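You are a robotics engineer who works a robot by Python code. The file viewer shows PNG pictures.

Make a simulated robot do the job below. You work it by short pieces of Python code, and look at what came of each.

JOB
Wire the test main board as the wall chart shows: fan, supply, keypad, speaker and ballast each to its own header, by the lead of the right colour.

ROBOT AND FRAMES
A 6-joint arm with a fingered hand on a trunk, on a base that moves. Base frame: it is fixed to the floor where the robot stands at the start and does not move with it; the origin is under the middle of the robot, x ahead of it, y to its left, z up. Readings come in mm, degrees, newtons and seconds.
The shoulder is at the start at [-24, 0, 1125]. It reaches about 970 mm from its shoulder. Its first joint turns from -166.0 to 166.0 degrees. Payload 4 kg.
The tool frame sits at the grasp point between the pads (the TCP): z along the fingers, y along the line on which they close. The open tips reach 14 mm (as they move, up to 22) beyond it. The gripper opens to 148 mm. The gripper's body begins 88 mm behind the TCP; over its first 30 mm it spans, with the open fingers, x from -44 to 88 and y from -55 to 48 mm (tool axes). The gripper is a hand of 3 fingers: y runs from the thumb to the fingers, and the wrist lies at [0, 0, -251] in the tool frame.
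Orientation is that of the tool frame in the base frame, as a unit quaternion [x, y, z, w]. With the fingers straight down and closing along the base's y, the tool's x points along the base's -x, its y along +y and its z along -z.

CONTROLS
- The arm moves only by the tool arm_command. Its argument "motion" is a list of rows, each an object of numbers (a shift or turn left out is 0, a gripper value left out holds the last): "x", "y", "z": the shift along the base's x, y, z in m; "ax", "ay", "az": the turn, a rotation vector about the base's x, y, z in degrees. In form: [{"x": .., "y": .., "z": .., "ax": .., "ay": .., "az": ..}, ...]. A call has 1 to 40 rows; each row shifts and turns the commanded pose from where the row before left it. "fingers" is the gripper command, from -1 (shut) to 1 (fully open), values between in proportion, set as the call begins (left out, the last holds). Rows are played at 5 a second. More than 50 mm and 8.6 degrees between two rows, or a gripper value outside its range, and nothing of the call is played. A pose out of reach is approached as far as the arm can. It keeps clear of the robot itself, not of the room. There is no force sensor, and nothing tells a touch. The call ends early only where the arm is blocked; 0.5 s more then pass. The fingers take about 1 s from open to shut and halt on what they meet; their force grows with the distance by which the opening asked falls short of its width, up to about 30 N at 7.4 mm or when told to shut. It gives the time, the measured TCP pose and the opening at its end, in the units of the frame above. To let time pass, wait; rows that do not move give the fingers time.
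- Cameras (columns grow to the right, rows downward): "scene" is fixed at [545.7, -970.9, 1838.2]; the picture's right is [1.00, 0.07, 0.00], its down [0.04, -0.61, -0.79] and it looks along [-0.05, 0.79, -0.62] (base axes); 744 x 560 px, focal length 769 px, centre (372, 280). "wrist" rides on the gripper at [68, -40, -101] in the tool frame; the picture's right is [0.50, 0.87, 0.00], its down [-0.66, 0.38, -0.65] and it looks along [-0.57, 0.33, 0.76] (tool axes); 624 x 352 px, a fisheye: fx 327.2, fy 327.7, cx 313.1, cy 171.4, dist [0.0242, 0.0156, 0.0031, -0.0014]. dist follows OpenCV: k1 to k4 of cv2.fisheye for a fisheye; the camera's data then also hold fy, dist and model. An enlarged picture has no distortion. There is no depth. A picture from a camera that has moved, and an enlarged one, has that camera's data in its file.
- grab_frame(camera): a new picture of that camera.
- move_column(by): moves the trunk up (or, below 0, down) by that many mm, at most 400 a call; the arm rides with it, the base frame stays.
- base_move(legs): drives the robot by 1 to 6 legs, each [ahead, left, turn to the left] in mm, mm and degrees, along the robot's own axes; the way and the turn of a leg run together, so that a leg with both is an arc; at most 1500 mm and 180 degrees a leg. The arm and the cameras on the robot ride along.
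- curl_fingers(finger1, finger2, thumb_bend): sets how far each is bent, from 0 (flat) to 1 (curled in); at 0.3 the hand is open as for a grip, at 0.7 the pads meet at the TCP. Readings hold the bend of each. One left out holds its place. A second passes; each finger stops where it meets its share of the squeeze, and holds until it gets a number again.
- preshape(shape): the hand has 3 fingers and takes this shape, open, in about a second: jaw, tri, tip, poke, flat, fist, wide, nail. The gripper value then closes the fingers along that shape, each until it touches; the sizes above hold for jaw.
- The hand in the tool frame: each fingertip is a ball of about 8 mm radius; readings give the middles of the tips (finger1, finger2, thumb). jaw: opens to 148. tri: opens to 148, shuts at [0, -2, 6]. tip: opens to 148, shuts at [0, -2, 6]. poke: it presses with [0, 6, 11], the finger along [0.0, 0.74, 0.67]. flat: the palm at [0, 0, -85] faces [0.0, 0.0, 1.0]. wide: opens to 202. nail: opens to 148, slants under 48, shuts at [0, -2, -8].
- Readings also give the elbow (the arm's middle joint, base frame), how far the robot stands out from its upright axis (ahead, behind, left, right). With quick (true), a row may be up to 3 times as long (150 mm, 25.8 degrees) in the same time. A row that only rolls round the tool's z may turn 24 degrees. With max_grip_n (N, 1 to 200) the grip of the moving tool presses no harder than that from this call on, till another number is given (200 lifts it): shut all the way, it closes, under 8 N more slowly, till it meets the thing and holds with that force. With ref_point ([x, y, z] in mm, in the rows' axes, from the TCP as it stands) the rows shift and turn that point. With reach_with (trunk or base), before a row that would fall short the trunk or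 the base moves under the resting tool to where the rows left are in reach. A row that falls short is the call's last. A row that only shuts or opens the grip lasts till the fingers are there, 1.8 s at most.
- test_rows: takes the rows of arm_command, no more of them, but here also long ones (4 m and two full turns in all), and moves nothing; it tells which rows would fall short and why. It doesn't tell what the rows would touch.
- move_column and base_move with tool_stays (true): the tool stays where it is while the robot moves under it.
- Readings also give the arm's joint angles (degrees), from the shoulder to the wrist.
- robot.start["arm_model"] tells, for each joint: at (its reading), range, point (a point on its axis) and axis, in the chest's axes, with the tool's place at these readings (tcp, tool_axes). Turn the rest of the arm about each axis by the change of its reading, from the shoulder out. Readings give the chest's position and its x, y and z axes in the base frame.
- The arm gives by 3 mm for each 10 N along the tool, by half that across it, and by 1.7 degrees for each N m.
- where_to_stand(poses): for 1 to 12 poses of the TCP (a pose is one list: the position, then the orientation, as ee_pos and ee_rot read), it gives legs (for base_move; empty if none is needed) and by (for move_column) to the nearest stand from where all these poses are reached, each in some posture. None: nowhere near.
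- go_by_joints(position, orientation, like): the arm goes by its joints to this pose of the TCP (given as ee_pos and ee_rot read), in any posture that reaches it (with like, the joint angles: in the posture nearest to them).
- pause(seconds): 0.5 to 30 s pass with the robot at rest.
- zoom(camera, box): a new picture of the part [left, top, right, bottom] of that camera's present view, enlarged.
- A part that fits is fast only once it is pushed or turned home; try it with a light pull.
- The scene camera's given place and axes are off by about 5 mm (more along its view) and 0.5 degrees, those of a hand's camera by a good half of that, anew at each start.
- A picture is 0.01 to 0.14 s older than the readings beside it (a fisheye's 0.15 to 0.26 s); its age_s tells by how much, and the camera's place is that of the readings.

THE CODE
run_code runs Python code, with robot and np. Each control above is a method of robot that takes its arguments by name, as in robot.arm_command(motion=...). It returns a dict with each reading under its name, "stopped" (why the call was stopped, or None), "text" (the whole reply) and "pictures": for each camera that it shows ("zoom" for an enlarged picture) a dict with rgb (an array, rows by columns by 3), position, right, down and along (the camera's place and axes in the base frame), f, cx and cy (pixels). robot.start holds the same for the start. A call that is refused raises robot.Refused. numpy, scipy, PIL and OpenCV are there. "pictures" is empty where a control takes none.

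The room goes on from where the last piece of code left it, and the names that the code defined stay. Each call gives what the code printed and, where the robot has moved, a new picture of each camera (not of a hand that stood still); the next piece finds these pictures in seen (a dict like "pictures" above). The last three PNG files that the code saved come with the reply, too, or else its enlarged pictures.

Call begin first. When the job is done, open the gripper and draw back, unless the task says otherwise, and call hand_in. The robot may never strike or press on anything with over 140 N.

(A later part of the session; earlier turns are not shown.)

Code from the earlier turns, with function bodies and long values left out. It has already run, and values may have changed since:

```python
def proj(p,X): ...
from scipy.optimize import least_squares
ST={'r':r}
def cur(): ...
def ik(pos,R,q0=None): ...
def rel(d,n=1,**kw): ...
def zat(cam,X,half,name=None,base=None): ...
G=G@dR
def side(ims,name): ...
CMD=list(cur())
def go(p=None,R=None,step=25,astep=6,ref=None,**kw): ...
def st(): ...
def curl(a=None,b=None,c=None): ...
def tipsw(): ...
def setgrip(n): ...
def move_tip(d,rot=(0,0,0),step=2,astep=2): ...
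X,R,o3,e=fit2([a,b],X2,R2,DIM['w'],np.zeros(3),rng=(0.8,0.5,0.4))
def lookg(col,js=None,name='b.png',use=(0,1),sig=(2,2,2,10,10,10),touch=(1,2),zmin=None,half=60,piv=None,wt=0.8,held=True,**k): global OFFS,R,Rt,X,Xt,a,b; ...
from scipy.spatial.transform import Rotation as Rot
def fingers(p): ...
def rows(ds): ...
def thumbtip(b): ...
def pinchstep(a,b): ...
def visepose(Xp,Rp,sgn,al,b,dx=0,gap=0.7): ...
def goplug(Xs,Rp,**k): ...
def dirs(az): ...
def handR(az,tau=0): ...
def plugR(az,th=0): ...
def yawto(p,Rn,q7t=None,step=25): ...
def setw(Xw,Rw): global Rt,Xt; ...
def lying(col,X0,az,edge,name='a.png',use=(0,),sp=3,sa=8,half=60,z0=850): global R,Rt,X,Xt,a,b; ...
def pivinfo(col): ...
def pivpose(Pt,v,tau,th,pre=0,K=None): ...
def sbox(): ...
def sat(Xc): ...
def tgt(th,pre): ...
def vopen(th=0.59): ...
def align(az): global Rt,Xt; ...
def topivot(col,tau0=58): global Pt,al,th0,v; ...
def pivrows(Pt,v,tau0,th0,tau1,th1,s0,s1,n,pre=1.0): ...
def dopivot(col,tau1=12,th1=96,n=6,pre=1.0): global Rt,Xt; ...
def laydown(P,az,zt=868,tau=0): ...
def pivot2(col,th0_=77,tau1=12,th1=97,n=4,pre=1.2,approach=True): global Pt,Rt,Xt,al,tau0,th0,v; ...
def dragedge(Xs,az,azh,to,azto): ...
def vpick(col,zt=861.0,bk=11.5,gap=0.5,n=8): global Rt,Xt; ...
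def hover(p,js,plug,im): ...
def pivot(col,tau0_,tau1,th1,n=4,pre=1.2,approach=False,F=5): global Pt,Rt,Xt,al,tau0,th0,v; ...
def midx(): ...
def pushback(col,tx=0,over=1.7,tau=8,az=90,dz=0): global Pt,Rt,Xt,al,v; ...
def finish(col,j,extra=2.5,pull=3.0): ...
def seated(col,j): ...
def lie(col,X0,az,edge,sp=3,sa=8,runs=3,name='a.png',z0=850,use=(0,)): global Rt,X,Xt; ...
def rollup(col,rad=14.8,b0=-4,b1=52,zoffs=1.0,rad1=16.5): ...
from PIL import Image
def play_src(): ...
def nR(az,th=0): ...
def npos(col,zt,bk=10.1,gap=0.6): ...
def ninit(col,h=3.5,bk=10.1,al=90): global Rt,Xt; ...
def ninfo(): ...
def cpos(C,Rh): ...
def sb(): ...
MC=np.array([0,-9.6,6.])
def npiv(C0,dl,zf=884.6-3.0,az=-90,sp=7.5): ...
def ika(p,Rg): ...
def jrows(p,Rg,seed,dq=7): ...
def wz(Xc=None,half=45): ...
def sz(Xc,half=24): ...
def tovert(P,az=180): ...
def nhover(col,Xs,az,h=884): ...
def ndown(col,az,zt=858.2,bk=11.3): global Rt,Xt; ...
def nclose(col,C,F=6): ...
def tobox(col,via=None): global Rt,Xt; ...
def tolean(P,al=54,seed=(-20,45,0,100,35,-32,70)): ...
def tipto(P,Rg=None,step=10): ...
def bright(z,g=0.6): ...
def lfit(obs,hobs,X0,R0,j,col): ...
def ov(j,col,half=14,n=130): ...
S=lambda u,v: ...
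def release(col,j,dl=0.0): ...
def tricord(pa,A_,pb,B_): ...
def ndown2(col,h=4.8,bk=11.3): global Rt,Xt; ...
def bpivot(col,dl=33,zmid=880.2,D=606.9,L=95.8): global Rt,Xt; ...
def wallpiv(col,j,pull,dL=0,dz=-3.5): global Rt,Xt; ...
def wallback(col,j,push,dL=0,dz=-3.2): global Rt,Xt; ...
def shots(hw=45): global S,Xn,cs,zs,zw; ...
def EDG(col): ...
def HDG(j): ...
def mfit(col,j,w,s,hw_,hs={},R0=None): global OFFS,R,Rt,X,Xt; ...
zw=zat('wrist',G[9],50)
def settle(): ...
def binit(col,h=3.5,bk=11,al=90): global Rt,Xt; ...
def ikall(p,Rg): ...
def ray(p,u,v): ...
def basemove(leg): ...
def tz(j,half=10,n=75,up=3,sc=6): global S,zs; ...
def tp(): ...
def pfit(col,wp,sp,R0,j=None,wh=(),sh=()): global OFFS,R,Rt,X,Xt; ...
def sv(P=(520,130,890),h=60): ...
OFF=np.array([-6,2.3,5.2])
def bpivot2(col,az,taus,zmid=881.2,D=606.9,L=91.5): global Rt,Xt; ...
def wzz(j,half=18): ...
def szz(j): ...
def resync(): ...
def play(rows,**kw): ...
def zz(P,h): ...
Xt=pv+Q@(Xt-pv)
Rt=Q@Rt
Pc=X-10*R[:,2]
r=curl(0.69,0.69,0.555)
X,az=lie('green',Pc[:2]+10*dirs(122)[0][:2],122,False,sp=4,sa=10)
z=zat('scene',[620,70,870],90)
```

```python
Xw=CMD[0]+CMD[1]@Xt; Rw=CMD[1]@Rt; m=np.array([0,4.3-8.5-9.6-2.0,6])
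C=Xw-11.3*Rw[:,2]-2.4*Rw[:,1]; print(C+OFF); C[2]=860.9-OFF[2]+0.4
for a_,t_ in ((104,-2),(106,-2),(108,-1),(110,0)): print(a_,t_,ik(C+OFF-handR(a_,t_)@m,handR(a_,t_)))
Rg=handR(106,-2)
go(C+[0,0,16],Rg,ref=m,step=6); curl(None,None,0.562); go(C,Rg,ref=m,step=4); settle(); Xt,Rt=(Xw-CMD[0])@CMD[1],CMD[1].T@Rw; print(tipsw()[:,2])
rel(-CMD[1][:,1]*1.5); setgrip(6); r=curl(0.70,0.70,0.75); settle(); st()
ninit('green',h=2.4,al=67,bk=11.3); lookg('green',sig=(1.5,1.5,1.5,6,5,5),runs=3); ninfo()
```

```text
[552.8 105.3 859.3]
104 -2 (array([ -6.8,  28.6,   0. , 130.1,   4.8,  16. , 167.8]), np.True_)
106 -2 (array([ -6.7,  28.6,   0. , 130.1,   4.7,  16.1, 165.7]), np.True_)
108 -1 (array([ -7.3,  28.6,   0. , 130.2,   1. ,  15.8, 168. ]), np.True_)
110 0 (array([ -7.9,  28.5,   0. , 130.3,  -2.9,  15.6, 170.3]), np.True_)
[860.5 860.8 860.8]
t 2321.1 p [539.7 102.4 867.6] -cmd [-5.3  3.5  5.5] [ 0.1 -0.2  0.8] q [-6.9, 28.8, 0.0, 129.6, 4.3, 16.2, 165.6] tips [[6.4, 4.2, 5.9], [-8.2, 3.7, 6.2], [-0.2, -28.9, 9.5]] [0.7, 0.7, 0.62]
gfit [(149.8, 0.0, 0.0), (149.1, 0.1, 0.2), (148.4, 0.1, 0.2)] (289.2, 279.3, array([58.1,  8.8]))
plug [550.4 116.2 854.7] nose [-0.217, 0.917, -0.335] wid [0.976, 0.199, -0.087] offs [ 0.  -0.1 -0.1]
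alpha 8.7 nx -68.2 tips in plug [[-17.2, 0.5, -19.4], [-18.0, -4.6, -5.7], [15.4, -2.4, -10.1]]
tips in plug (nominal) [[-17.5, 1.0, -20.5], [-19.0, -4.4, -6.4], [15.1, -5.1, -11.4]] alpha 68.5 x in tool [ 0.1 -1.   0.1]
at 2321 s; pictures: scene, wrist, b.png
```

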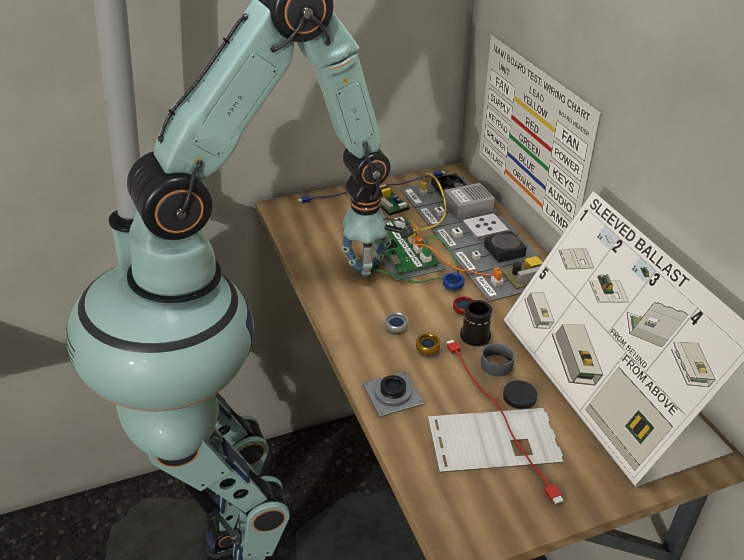

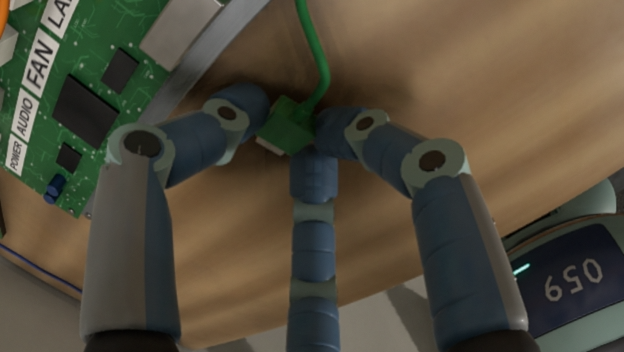

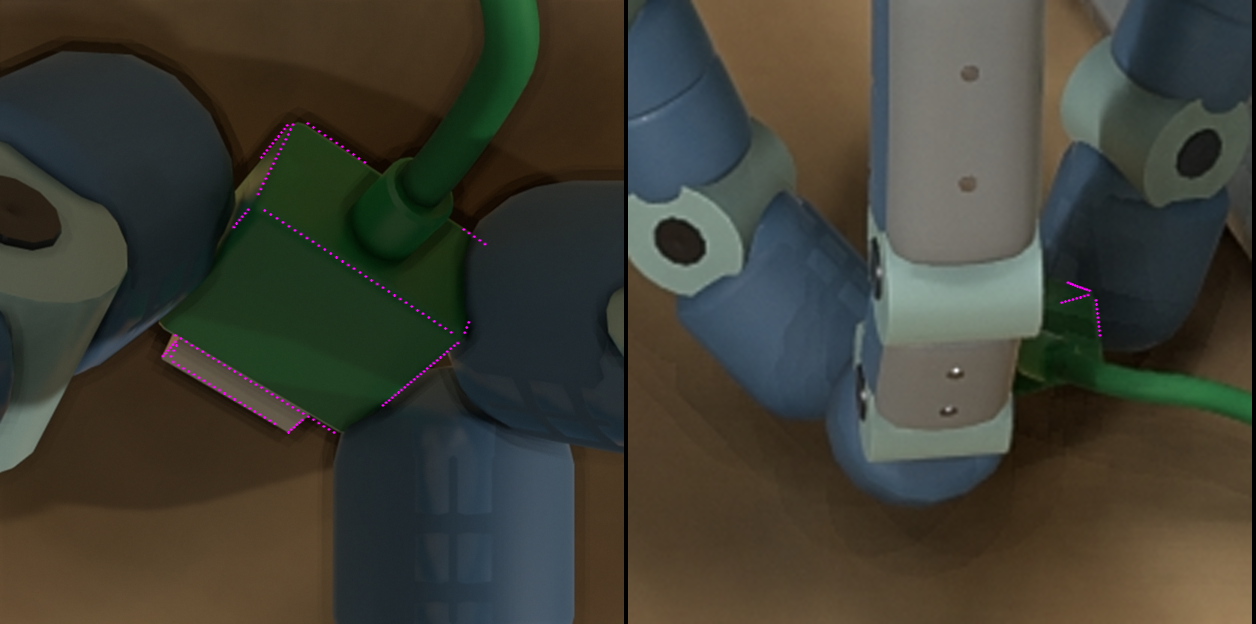

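```python
for F,nm in ((12,'a.png'),(18,'b.png')):
    setgrip(F); r=curl(0.70,0.70,0.75); settle(); print(F,r['fingertips'],r['bend'])
    lookg('green',sig=(1.5,1.5,1.5,6,5,5),runs=3,name=nm); ninfo()
```

```text
12 [[7.9, 4.3, 6.0], [-7.7, 3.5, 6.2], [0.1, -26.0, 9.1]] [0.7, 0.7, 0.63]
gfit [(131.7, 0.0, 0.0), (131.4, 0.1, 0.3), (130.6, 0.2, 0.6)] (264.9, 254.2, array([49.8,  6.8]))
plug [547.4 115.7 855.1] nose [-0.215, 0.93, -0.297] wid [0.976, 0.198, -0.087] offs [ 0.1 -0.  -0. ]
alpha 10.6 nx -70.4 tips in plug [[-16.3, 0.7, -19.6], [-15.9, -4.7, -5.2], [14.8, -2.9, -10.6]]
tips in plug (nominal) [[-14.4, 0.5, -20.5], [-15.9, -4.4, -6.2], [14.6, -4.8, -11.3]] alpha 70.7 x in tool [ 0.1 -1.   0.1]
18 [[4.9, 7.8, 6.9], [-9.3, 5.4, 6.5], [-0.7, -22.8, 9.0]] [0.7, 0.68, 0.65]
gfit [(104.3, 0.0, 0.0), (102.1, 0.5, 3.4), (101.0, 0.2, 1.4)] (229.9, 216.1, array([37.8,  2.6]))
plug [545.5 116.  855. ] nose [-0.26, 0.909, -0.327] wid [0.96, 0.207, -0.189] offs [-0.2  0.1 -0. ]
alpha 1.9 nx -69.0 tips in plug [[-16.0, 1.2, -17.6], [-15.7, -3.0, -4.6], [13.1, -3.6, -11.4]]
tips in plug (nominal) [[-13.6, 2.3, -20.5], [-14.9, -3.0, -6.3], [12.7, -5.6, -12.9]] alpha 69.0 x in tool [ 0.1 -1.   0.2]
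at 2326 s; pictures: scene, wrist, a.png, b.png
```

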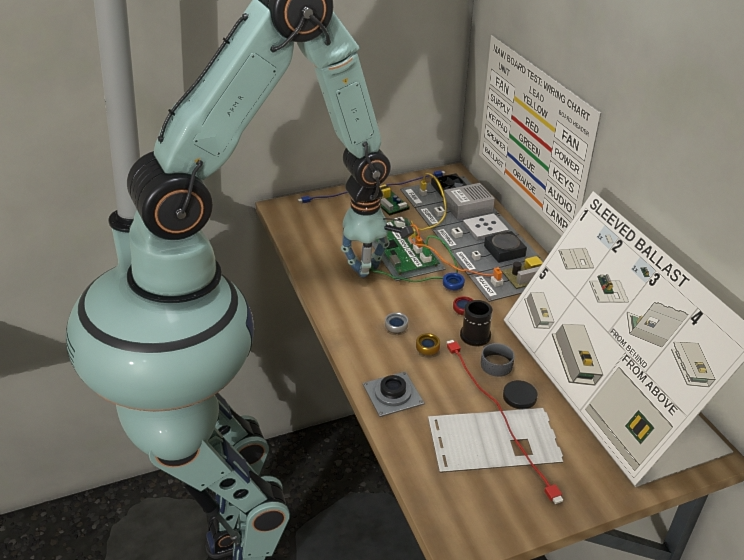

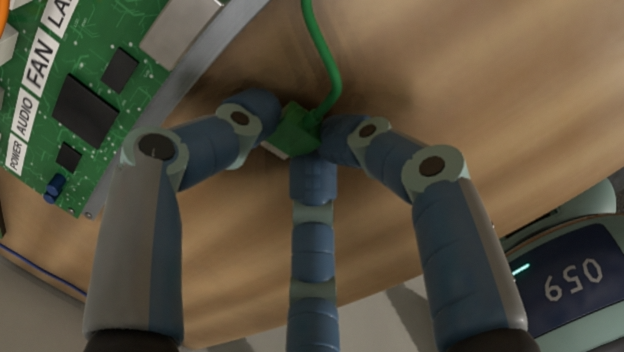

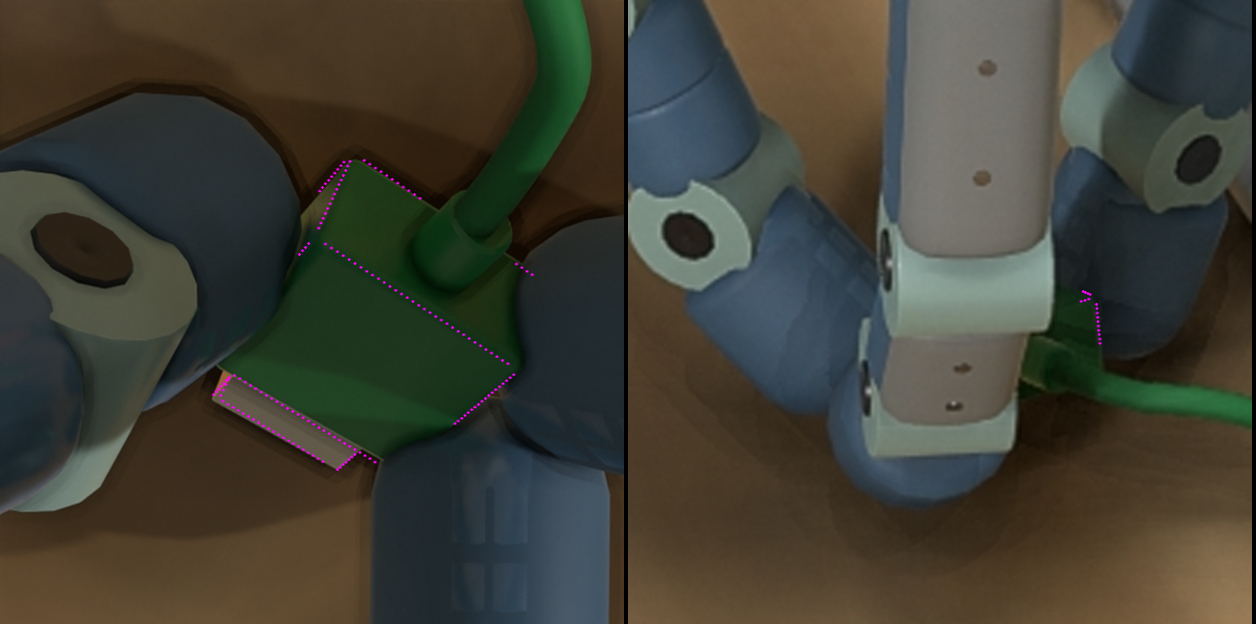

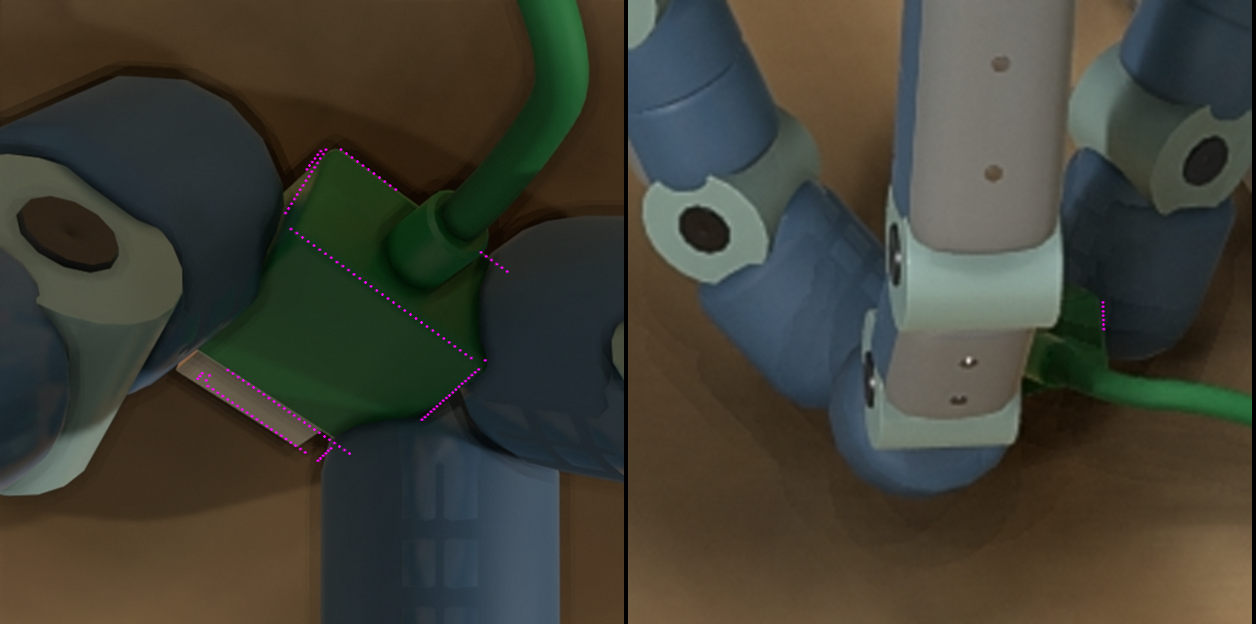

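```python
rel([0,0,8],2); rel([0,0,32],3); Cc=Xt-10.1*Rt[:,2]
go(None,handR(106,-14),ref=Cc,step=10,astep=5); go(np.array([607,92,905])-OFF,handR(98,-21),ref=Cc,step=12,astep=5); go(np.array([607,92,891])-OFF,None,ref=Cc,step=6); settle(); st()
lookg('green',sig=(1.5,1.5,2,5,5,5),runs=3); ninfo(); shots()
```

```text
t 2331.5 p [598.8  85.7 900.1] -cmd [-5.8  2.5  5.4] [-0.2 -0.4  0.7] q [6.4, 31.7, 0.0, 116.4, 35.7, 37.2, 133.7] tips [[4.3, 6.8, 5.6], [-9.3, 5.4, 6.5], [0.2, -24.1, 9.2]] [0.7, 0.68, 0.64]
gfit [(59.6, 0.0, 0.0), (59.5, 2.0, 4.4), (58.8, 1.6, 2.1)] (172.5, 166.4, array([8.9, 1.5]))
plug [599.6 112.4 884.3] nose [-0.227, 0.969, 0.095] wid [0.842, 0.244, -0.48] offs [-0.1 -0.  -0.1]
alpha -16.4 nx -74.1 tips in plug [[-17.2, -3.2, -25.9], [-16.5, -6.8, -12.7], [11.0, -16.6, -23.4]]
tips in plug (nominal) [[-15.0, -3.0, -29.1], [-16.0, -7.1, -14.5], [9.7, -18.8, -23.9]] alpha 74.8 x in tool [ 0.1 -0.9  0.5]
at 2332 s; pictures: scene, wrist, a.png, b.png
```

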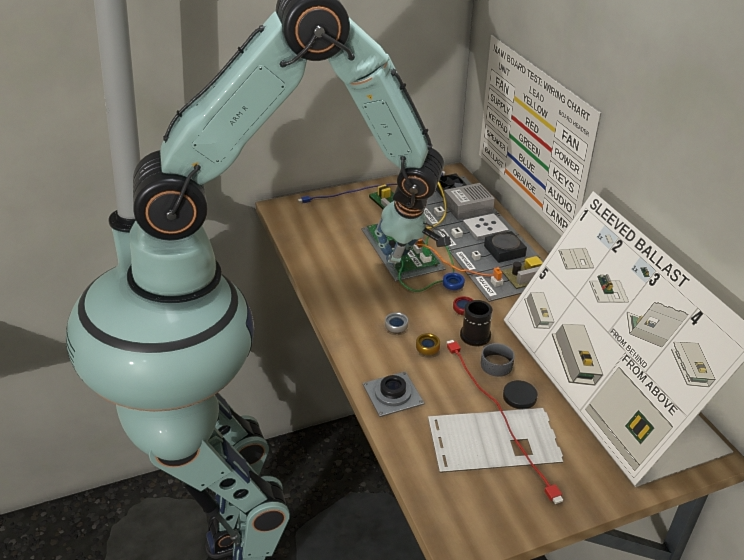

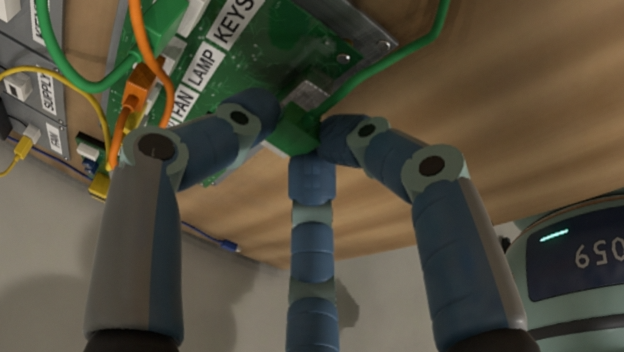

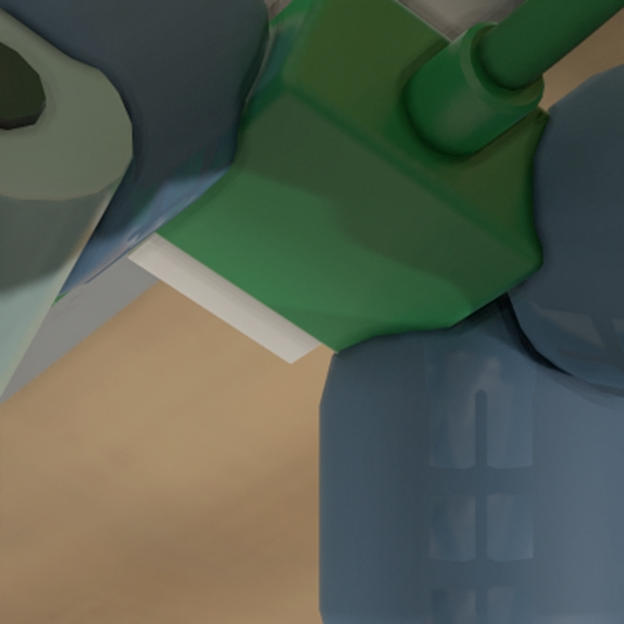

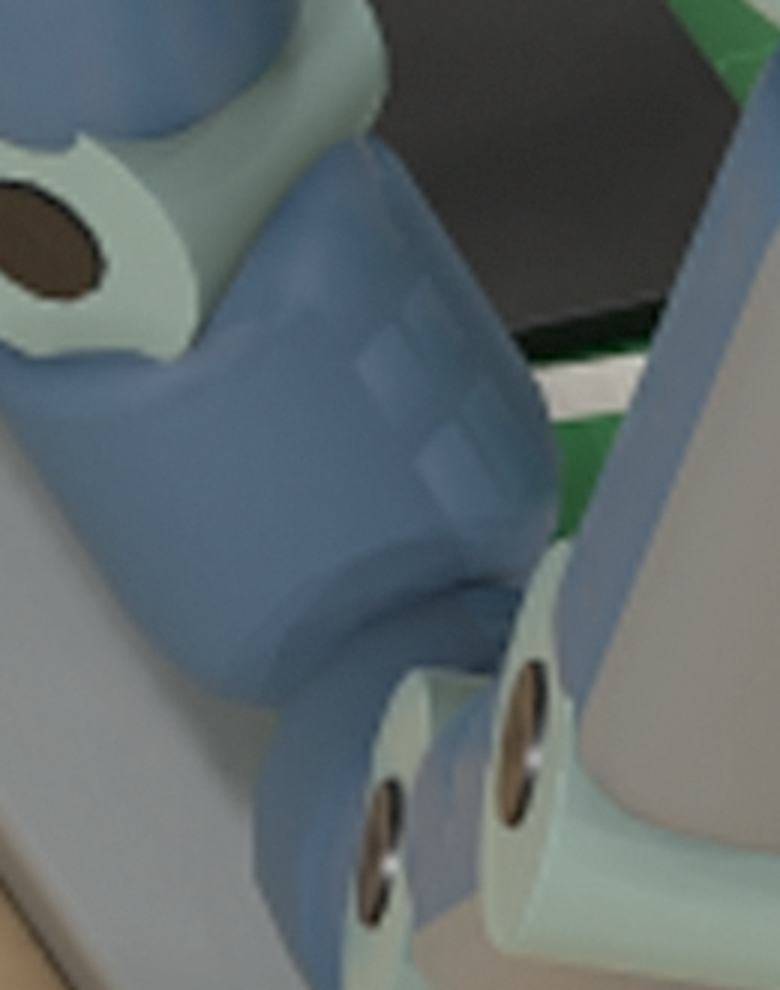

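```python
def cfit(col,pts,Xt0,Rt0,pic=None,sx=(1.5,1.5,1.5),sa=8):
    """wrist-only fit of the held plug from picked points (plug coords, pixel)"""
    global Xt,Rt,X,R
    pic=zw if pic is None else pic; tp_,tR=pic['tool']
    def f(v):
        X2=tp_+tR@(Xt0+v[:3]); R2=tR@Rot.from_rotvec(np.radians(v[3:])).as_matrix()@Rt0; r_=[]
        for P,u in pts:
            A_=X2+R2@np.array(P,float); sc=pic['f']/((A_-pic['position'])@pic['along']); r_+=list((proj(pic,A_)[0]-u)/sc/0.25)
        return np.r_[r_,v[:3]/np.array(sx),v[3:]/sa]
    s=least_squares(f,np.zeros(6)); v=s.x; Xt=Xt0+v[:3]; Rt=Rot.from_rotvec(np.radians(v[3:])).as_matrix()@Rt0; X=tp_+tR@Xt; R=tR@Rt
    print('res',s.fun[:-6].round(1),v.round(1)); print('tips',((np.array(ST['r']['fingertips'])-Xt)@Rt).round(1).tolist()); ninfo()
ninit('green',h=2.5,al=68,bk=11.5); Xt=Xt+[-1,3.5,0]
cfit('green',[((9.3,-4.7,-20),(288,90)),((-9.3,-4.7,-20),(543,262)),((-9.4,-4.9,-0.2),(337,351)),((6,-2.3,8),(130,256)),((-6,-2.3,8),(292,362))],Xt,Rt)
lookg('green',sig=(0.7,0.7,0.7,2,2,2),runs=1,use=(0,)); ninfo()
```

```text
res [-1.4 -1.5 -0.4  0.4  7.4  4.9 -0.7 -0.2 -4.6 -3.4] [-1.  -2.5  3.5 -2.1  2.2  9. ]
tips [[-15.5, -1.5, -21.1], [-16.2, -6.3, -8.3], [14.5, -2.8, -11.9]]
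tips in plug (nominal) [[-12.9, 0.0, -23.7], [-15.3, -6.1, -10.0], [14.3, -5.3, -12.9]] alpha 65.4 x in tool [ 0.2 -1.   0. ]
gfit [(146.2, 0.0, 0.0)] (374.0, 369.2, array([35.7]))
plug [607.  104.5 889.3] nose [-0.035, 0.999, -0.032] wid [0.994, 0.032, -0.107] offs [0. 0. 0.]
alpha 16.9 nx -66.5 tips in plug [[-15.5, -1.3, -20.9], [-16.1, -5.7, -7.9], [14.6, -3.1, -12.2]]
tips in plug (nominal) [[-12.9, 0.0, -23.5], [-15.2, -5.6, -9.6], [14.4, -5.7, -13.0]] alpha 67.4 x in tool [ 0.1 -1.   0.1]
at 2332 s; pictures: b.png
```

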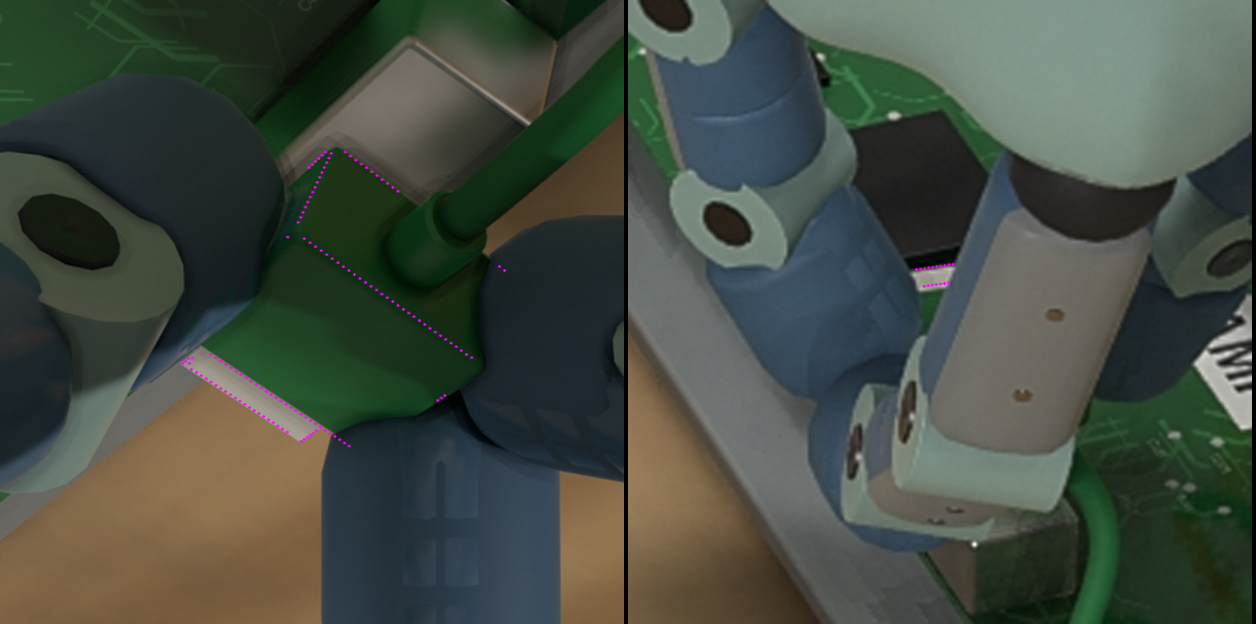

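```python
lookg('green',sig=(1.0,1.5,1.5,3,3,3),runs=2); ninfo(); print(X-10.1*R[:,2],np.degrees(np.arctan2(R[1,2],R[0,2])))
```

```text
gfit [(72.4, 0.0, 0.0), (67.8, 0.8, 5.5)] (146.5, 140.8, array([25.7,  5. ]))
plug [603.1 109.8 885.6] nose [-0.067, 0.997, 0.038] wid [0.983, 0.073, -0.171] offs [ 0. -0. -0.]
alpha 14.9 nx -70.8 tips in plug [[-13.6, -6.1, -25.6], [-13.9, -9.6, -12.3], [16.7, -9.3, -17.9]]
tips in plug (nominal) [[-11.0, -5.1, -28.4], [-13.1, -9.7, -14.0], [16.3, -11.9, -18.6]] alpha 71.4 x in tool [ 0.1 -1.   0.1]
[603.7  99.8 885.2] 93.863314946783
at 2332 s; pictures: b.png
```

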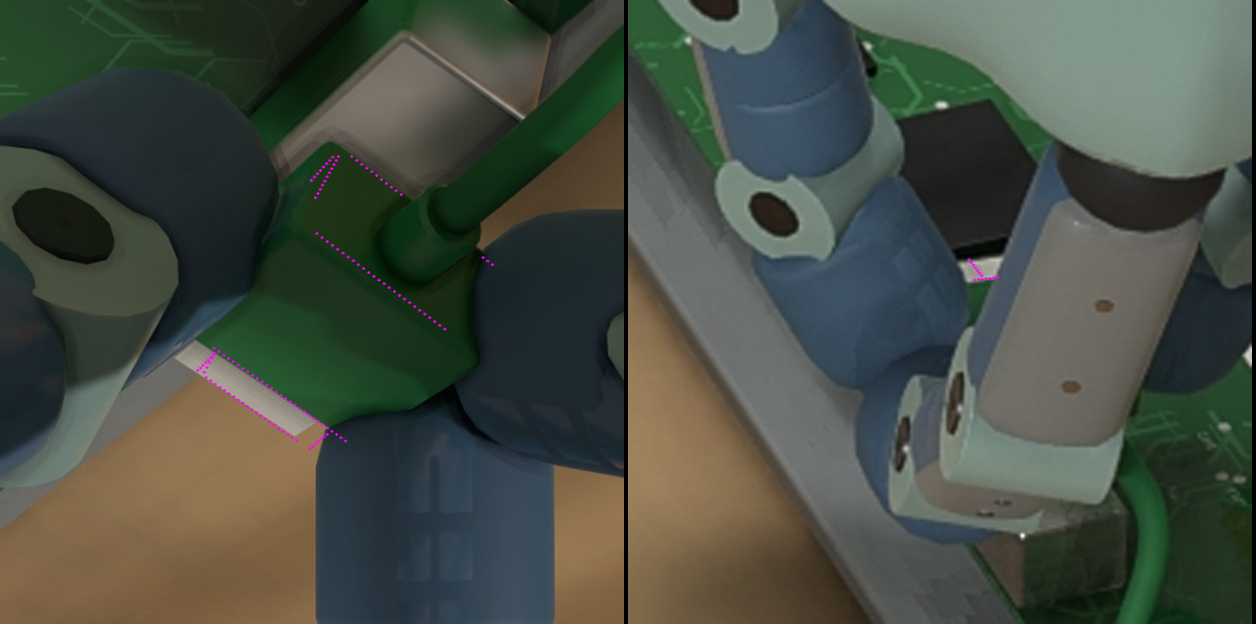

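```python
T=np.array([[-15.5,-1.0,-20.5],[-16.1,-5.4,-7.6],[14.6,-3.0,-12.0]]); tt=np.array(ST['r']['fingertips'])
def fromtips(T,tt):
    global Xt,Rt
    Rr,_=Rot.align_vectors(tt-tt.mean(0),T-T.mean(0)); Rt=Rr.as_matrix(); Xt=tt.mean(0)-Rt@T.mean(0)
fromtips(T,tt); ninfo(); p,Rh=cur(); Cc=p+Rh@(Xt-10.1*Rt[:,2]); print(Cc)
rel([606.9-Cc[0],92.5-Cc[1],-3],2); mt=(tt[0]+tt[1])/2; mc=np.array([mt[0],-10,mt[2]]); C0=CMD[0]+CMD[1]@mc; ims=[]
for d_,zm in ((23,883.0),(28,881.2),(33,879.6),(33,878.2)):
    go([C0[0],C0[1],zm-5.0],handR(98,-d_),ref=mc,step=2,astep=3); settle(); ims+=[sb()[:,70:490]]; print(d_,zm,tipsw()[:,2],cur()[0]-CMD[0],ST['r']['fingertips'])
side(ims,'a.png')
```

```text
tips in plug (nominal) [[-12.9, 0.4, -23.2], [-15.2, -5.3, -9.2], [14.4, -5.6, -12.9]] alpha 67.1 x in tool [ 0.1 -1.   0.1]
[607.3  93.6 890.2]
23 883.0 [879.7 886.3 881.2] [-5.8  2.4  6.6] [[9.1, 4.0, 6.4], [-4.7, 5.5, 5.1], [0.0, -24.0, 8.9]]
28 881.2 [876.9 884.3 878.7] [-5.6  3.4  6. ] [[8.4, 4.3, 6.3], [-9.0, 6.5, 7.1], [0.0, -24.0, 8.9]]
33 879.6 [879.8 886.3 880.1] [-4.8  1.9  8.9] [[6.1, 4.2, 4.8], [-9.4, 5.0, 7.2], [0.0, -25.6, 8.8]]
33 878.2 [877.8 884.3 878.1] [-4.8  3.7  8.3] [[6.1, 4.2, 4.8], [-9.4, 5.0, 7.2], [0.0, -25.6, 8.8]]
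at 2338 s; pictures: scene, wrist, a.png
```

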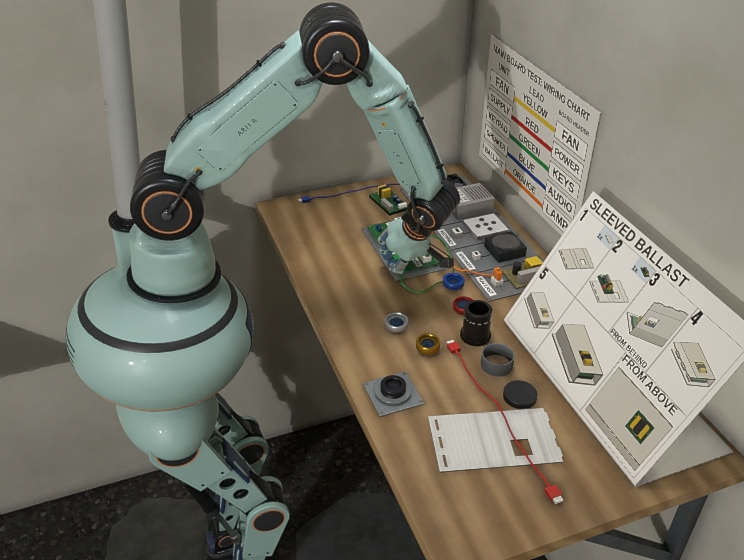

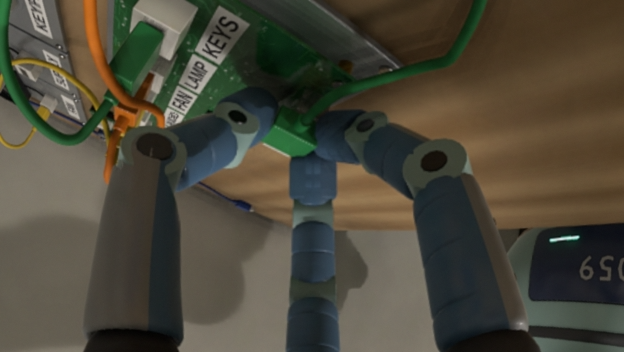

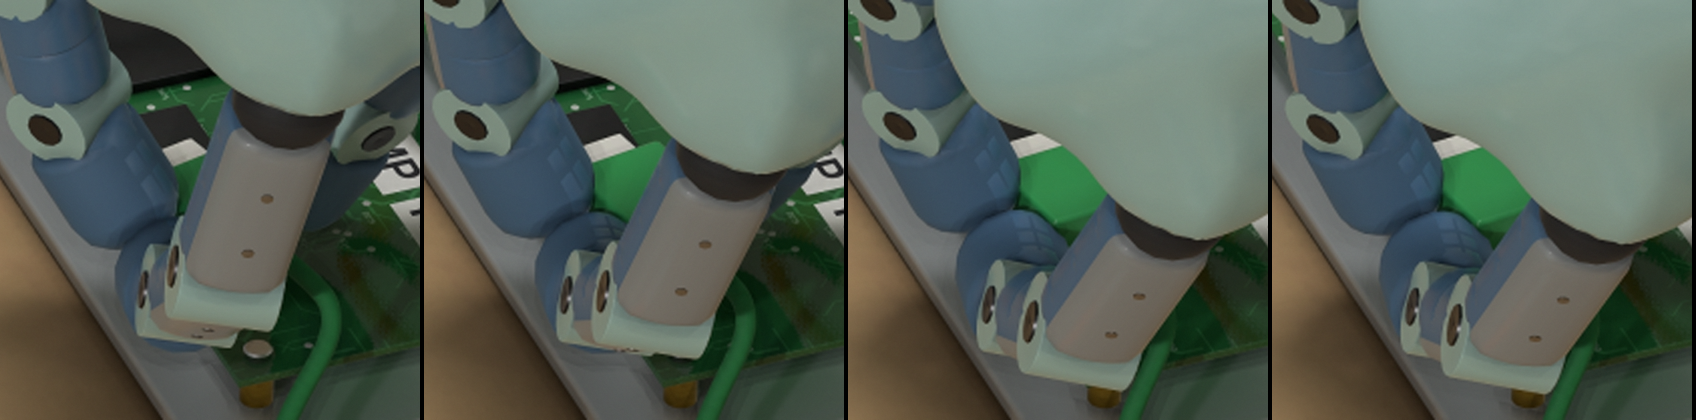

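```python
rel([0,0,6],2); rel([0,0,25],3); settle(); st()
fromtips(np.array([[-15.8,2.6,-18.8],[-16.1,-4.3,-6.2],[14,1.0,-11.0]]),np.array(ST['r']['fingertips']))
lookg('green',sig=(1.0,1.2,1.2,4,3,3),runs=2); ninfo()
```

```text
t 2340.6 p [598.8  84.2 913.5] -cmd [-5.5  3.   5.6] [ 0.1 -0.4  0.5] q [12.3, 34.6, 0.0, 113.1, 44.3, 49.2, 122.4] tips [[6.1, 4.2, 4.8], [-9.1, 4.1, 7.0], [0.0, -25.6, 8.8]] [0.7, 0.68, 0.64]
gfit [(190.9, 0.0, 0.0), (187.1, 1.6, 4.3)] (456.0, 450.6, array([40.1, 16.4]))
plug [606.4 107.4 905.5] nose [-0.126, 0.988, 0.089] wid [0.984, 0.136, -0.113] offs [-0.4  0.6  0.5]
alpha 2.8 nx -62.0 tips in plug [[-14.3, -1.0, -23.6], [-15.1, -6.1, -9.2], [15.2, -3.9, -15.7]]
tips in plug (nominal) [[-14.5, 0.8, -24.4], [-15.7, -6.2, -11.0], [15.0, -5.9, -16.8]] alpha 62.1 x in tool [ 0.1 -1.   0.1]
at 2341 s; pictures: scene, wrist, b.png
```

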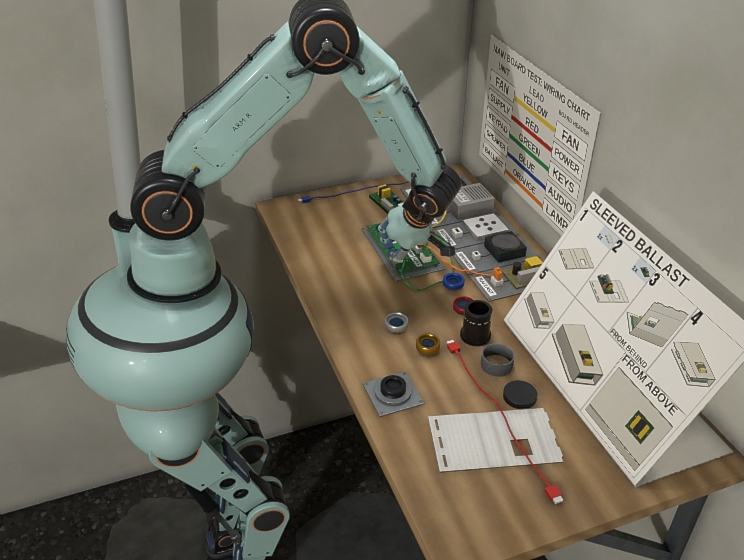

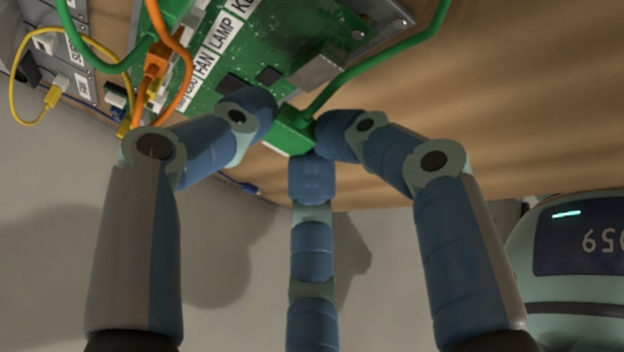

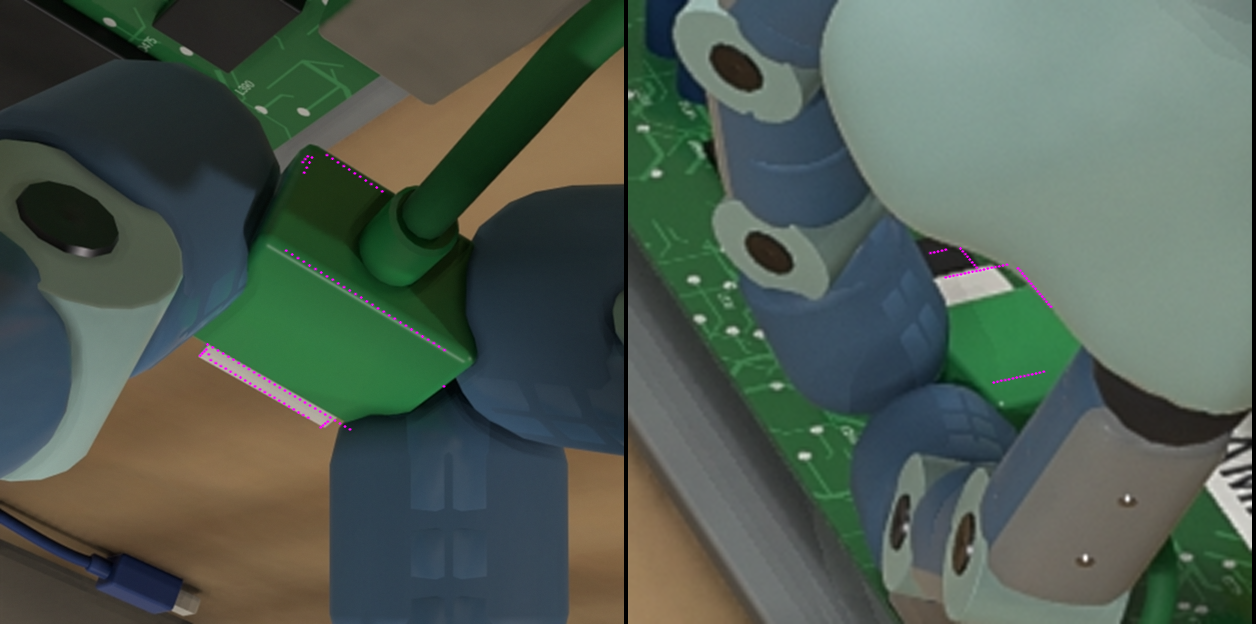

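```python
fromtips(np.array([[-15.3,1.8,-19.5],[-15.9,-4.2,-5.5],[14,-0.5,-11.5]]),np.array(ST['r']['fingertips']))
go([635,85,970],handR(110,-25),ref=MC,step=12,astep=6)
go([685,80,990],handR(180,0),ref=MC,step=12,astep=7)
tolean([755,105,968],56,seed=(-12,35,0,110,15,-35,84))
Rg=handR(180,56); tipto(G[7]+[5,-15,45],Rg); tipto(G[7]+[5,-6,24],Rg); tipto(G[7]+[5,0,13],Rg,step=5); settle(); st()
lookg('green',js=[7],sig=(1,1.2,1.2,4,4,4),runs=3,name='c.png'); ninfo(); shots()
```

```text
[ -3.  27.   0. 100.  -0.  48.  92.] [ -7.  30.   0. 130.   9. -41.  86.] 16 path [[694.0, 75.0, 986.0], [717.0, 88.0, 962.0], [735.0, 97.0, 949.0], [748.0, 101.0, 946.0], [753.0, 100.0, 954.0], [750.0, 95.0, 971.0]]
None
t 2354.2 p [783.3 142.4 905.7] -cmd [-4.8  1.5  5.3] [-0.8 -0.2  0.3] q [-13.0, 42.6, 0.0, 119.5, 16.3, -44.5, 83.5] tips [[6.1, 4.2, 4.8], [-10.2, 3.7, 6.9], [0.0, -25.6, 8.8]] [0.7, 0.68, 0.64]
camfix [ 0.1 -0.5 -0.2] 182.0
gfit [(217.6, 0.0, 0.0), (217.1, 0.1, 0.3), (216.7, 0.1, 0.2)] (456.7, 449.1, array([58.3, 25.3]))
plug [789.5 153.6 889.5] nose [-0.103, -0.007, -0.995] wid [0.102, 0.995, -0.018] offs [-0.2  0.2  0.1]
alpha 0.8 nx -62.2 tips in plug [[-15.8, 1.2, -19.0], [-16.0, -4.5, -3.6], [13.8, -1.3, -11.5]]
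tip-slot [ 5.8 -1.6 13.7] shoulder [ 6.7 -1.5 21.6] rot err [-0.7  5.9 -5.9]
tips in plug (nominal) [[-16.1, 3.0, -19.7], [-17.0, -4.0, -6.3], [13.6, -3.3, -12.6]] alpha 62.2 x in tool [ 0.1 -1.   0.1]
at 2354 s; pictures: scene, wrist, c.png, a.png, b.png
```

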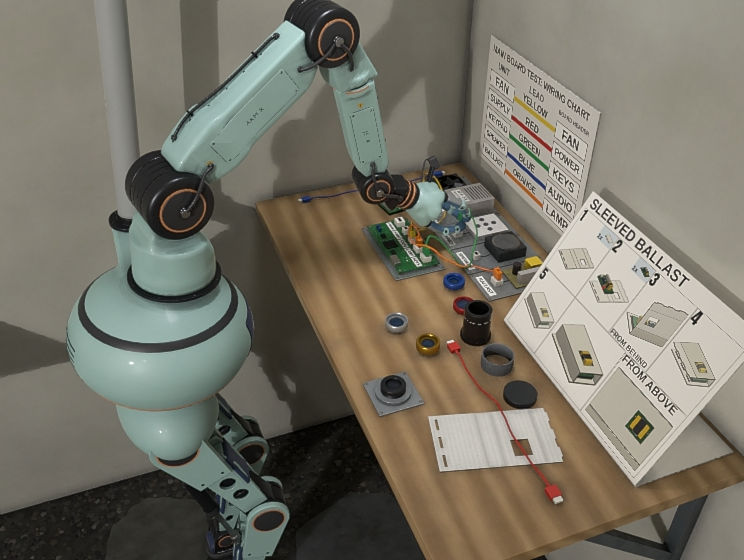

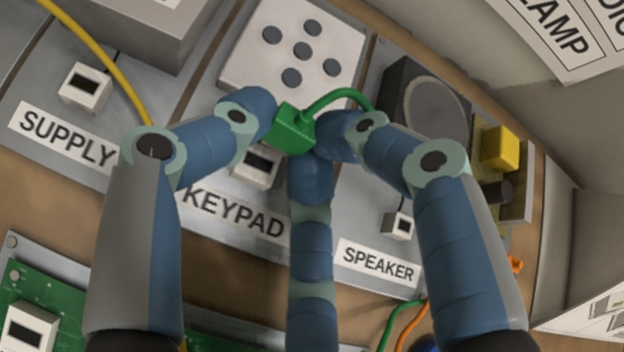

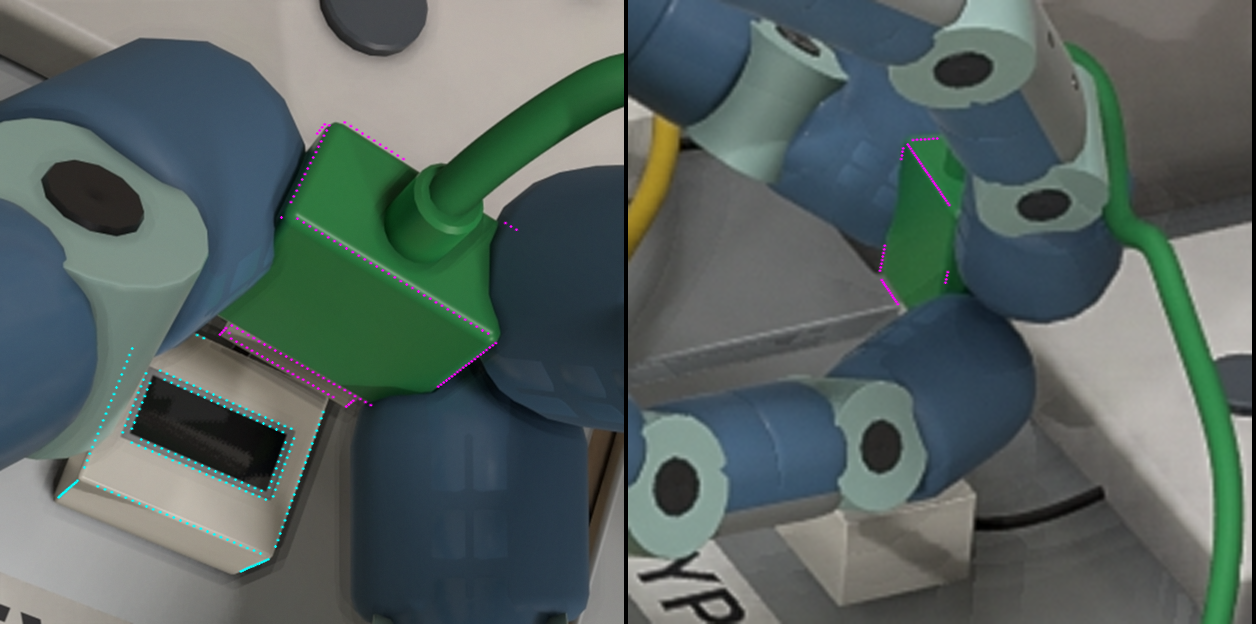

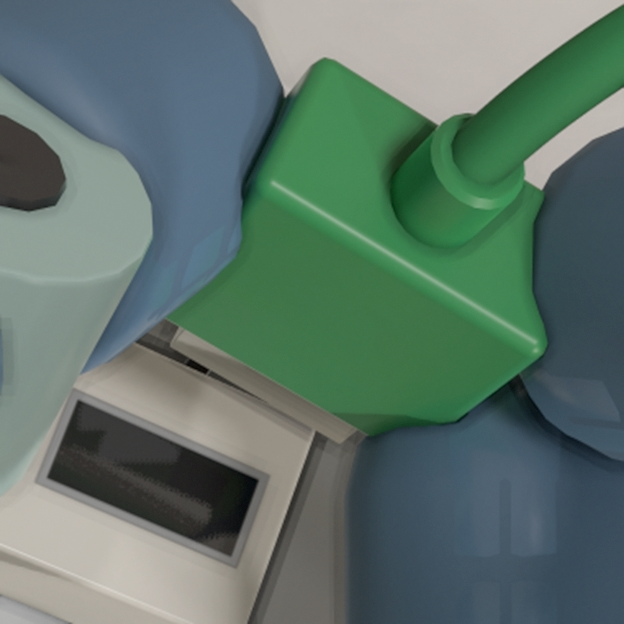

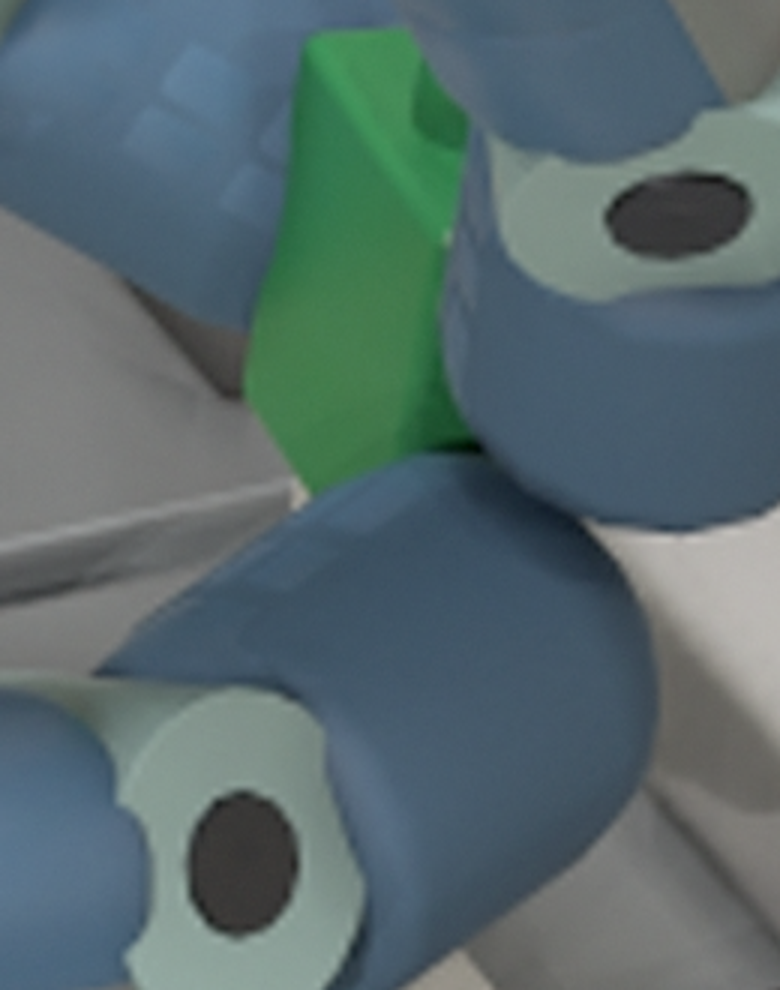

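```python
move_tip([-5.8,1.6,-6],rot=(0.7,-1,5.9),step=3); move_tip([0,0,-4.8]); settle(); st()
lookg('green',js=[7],sig=(1,1.2,1.2,3,3,3),runs=2,name='c.png'); ninfo(); shots()
```

```text
t 2357.5 p [778.9 145.3 895.2] -cmd [-4.2  3.6  5.9] [-0.6  0.4  0.4] q [-10.2, 44.1, 0.0, 120.5, 4.9, -46.8, 87.8] tips [[6.1, 4.2, 4.8], [-10.2, 3.7, 6.9], [0.0, -25.6, 8.8]] [0.7, 0.68, 0.64]
camfix [ 1.1 -1.  -0.8] 91.4
gfit [(240.2, 0.0, 0.0), (239.6, 0.1, 0.2)] (494.3, 484.1, array([59.4, 36.3]))
plug [783.2 156.3 878.7] nose [-0.1, -0.001, -0.995] wid [0.008, 1.0, -0.001] offs [-0.2  0.2  0.1]
alpha 1.3 nx -62.2 tips in plug [[-16.0, 1.9, -18.1], [-16.3, -3.8, -2.7], [13.6, -0.9, -10.5]]
tip-slot [-0.4  1.3  2.9] shoulder [ 0.4  1.3 10.9] rot err [-0.1  5.7 -0.5]
tips in plug (nominal) [[-16.3, 3.7, -18.8], [-17.2, -3.3, -5.4], [13.4, -2.9, -11.6]] alpha 62.2 x in tool [ 0.1 -1.   0.1]
at 2366 s; pictures: scene, wrist, c.png, a.png, b.png
```

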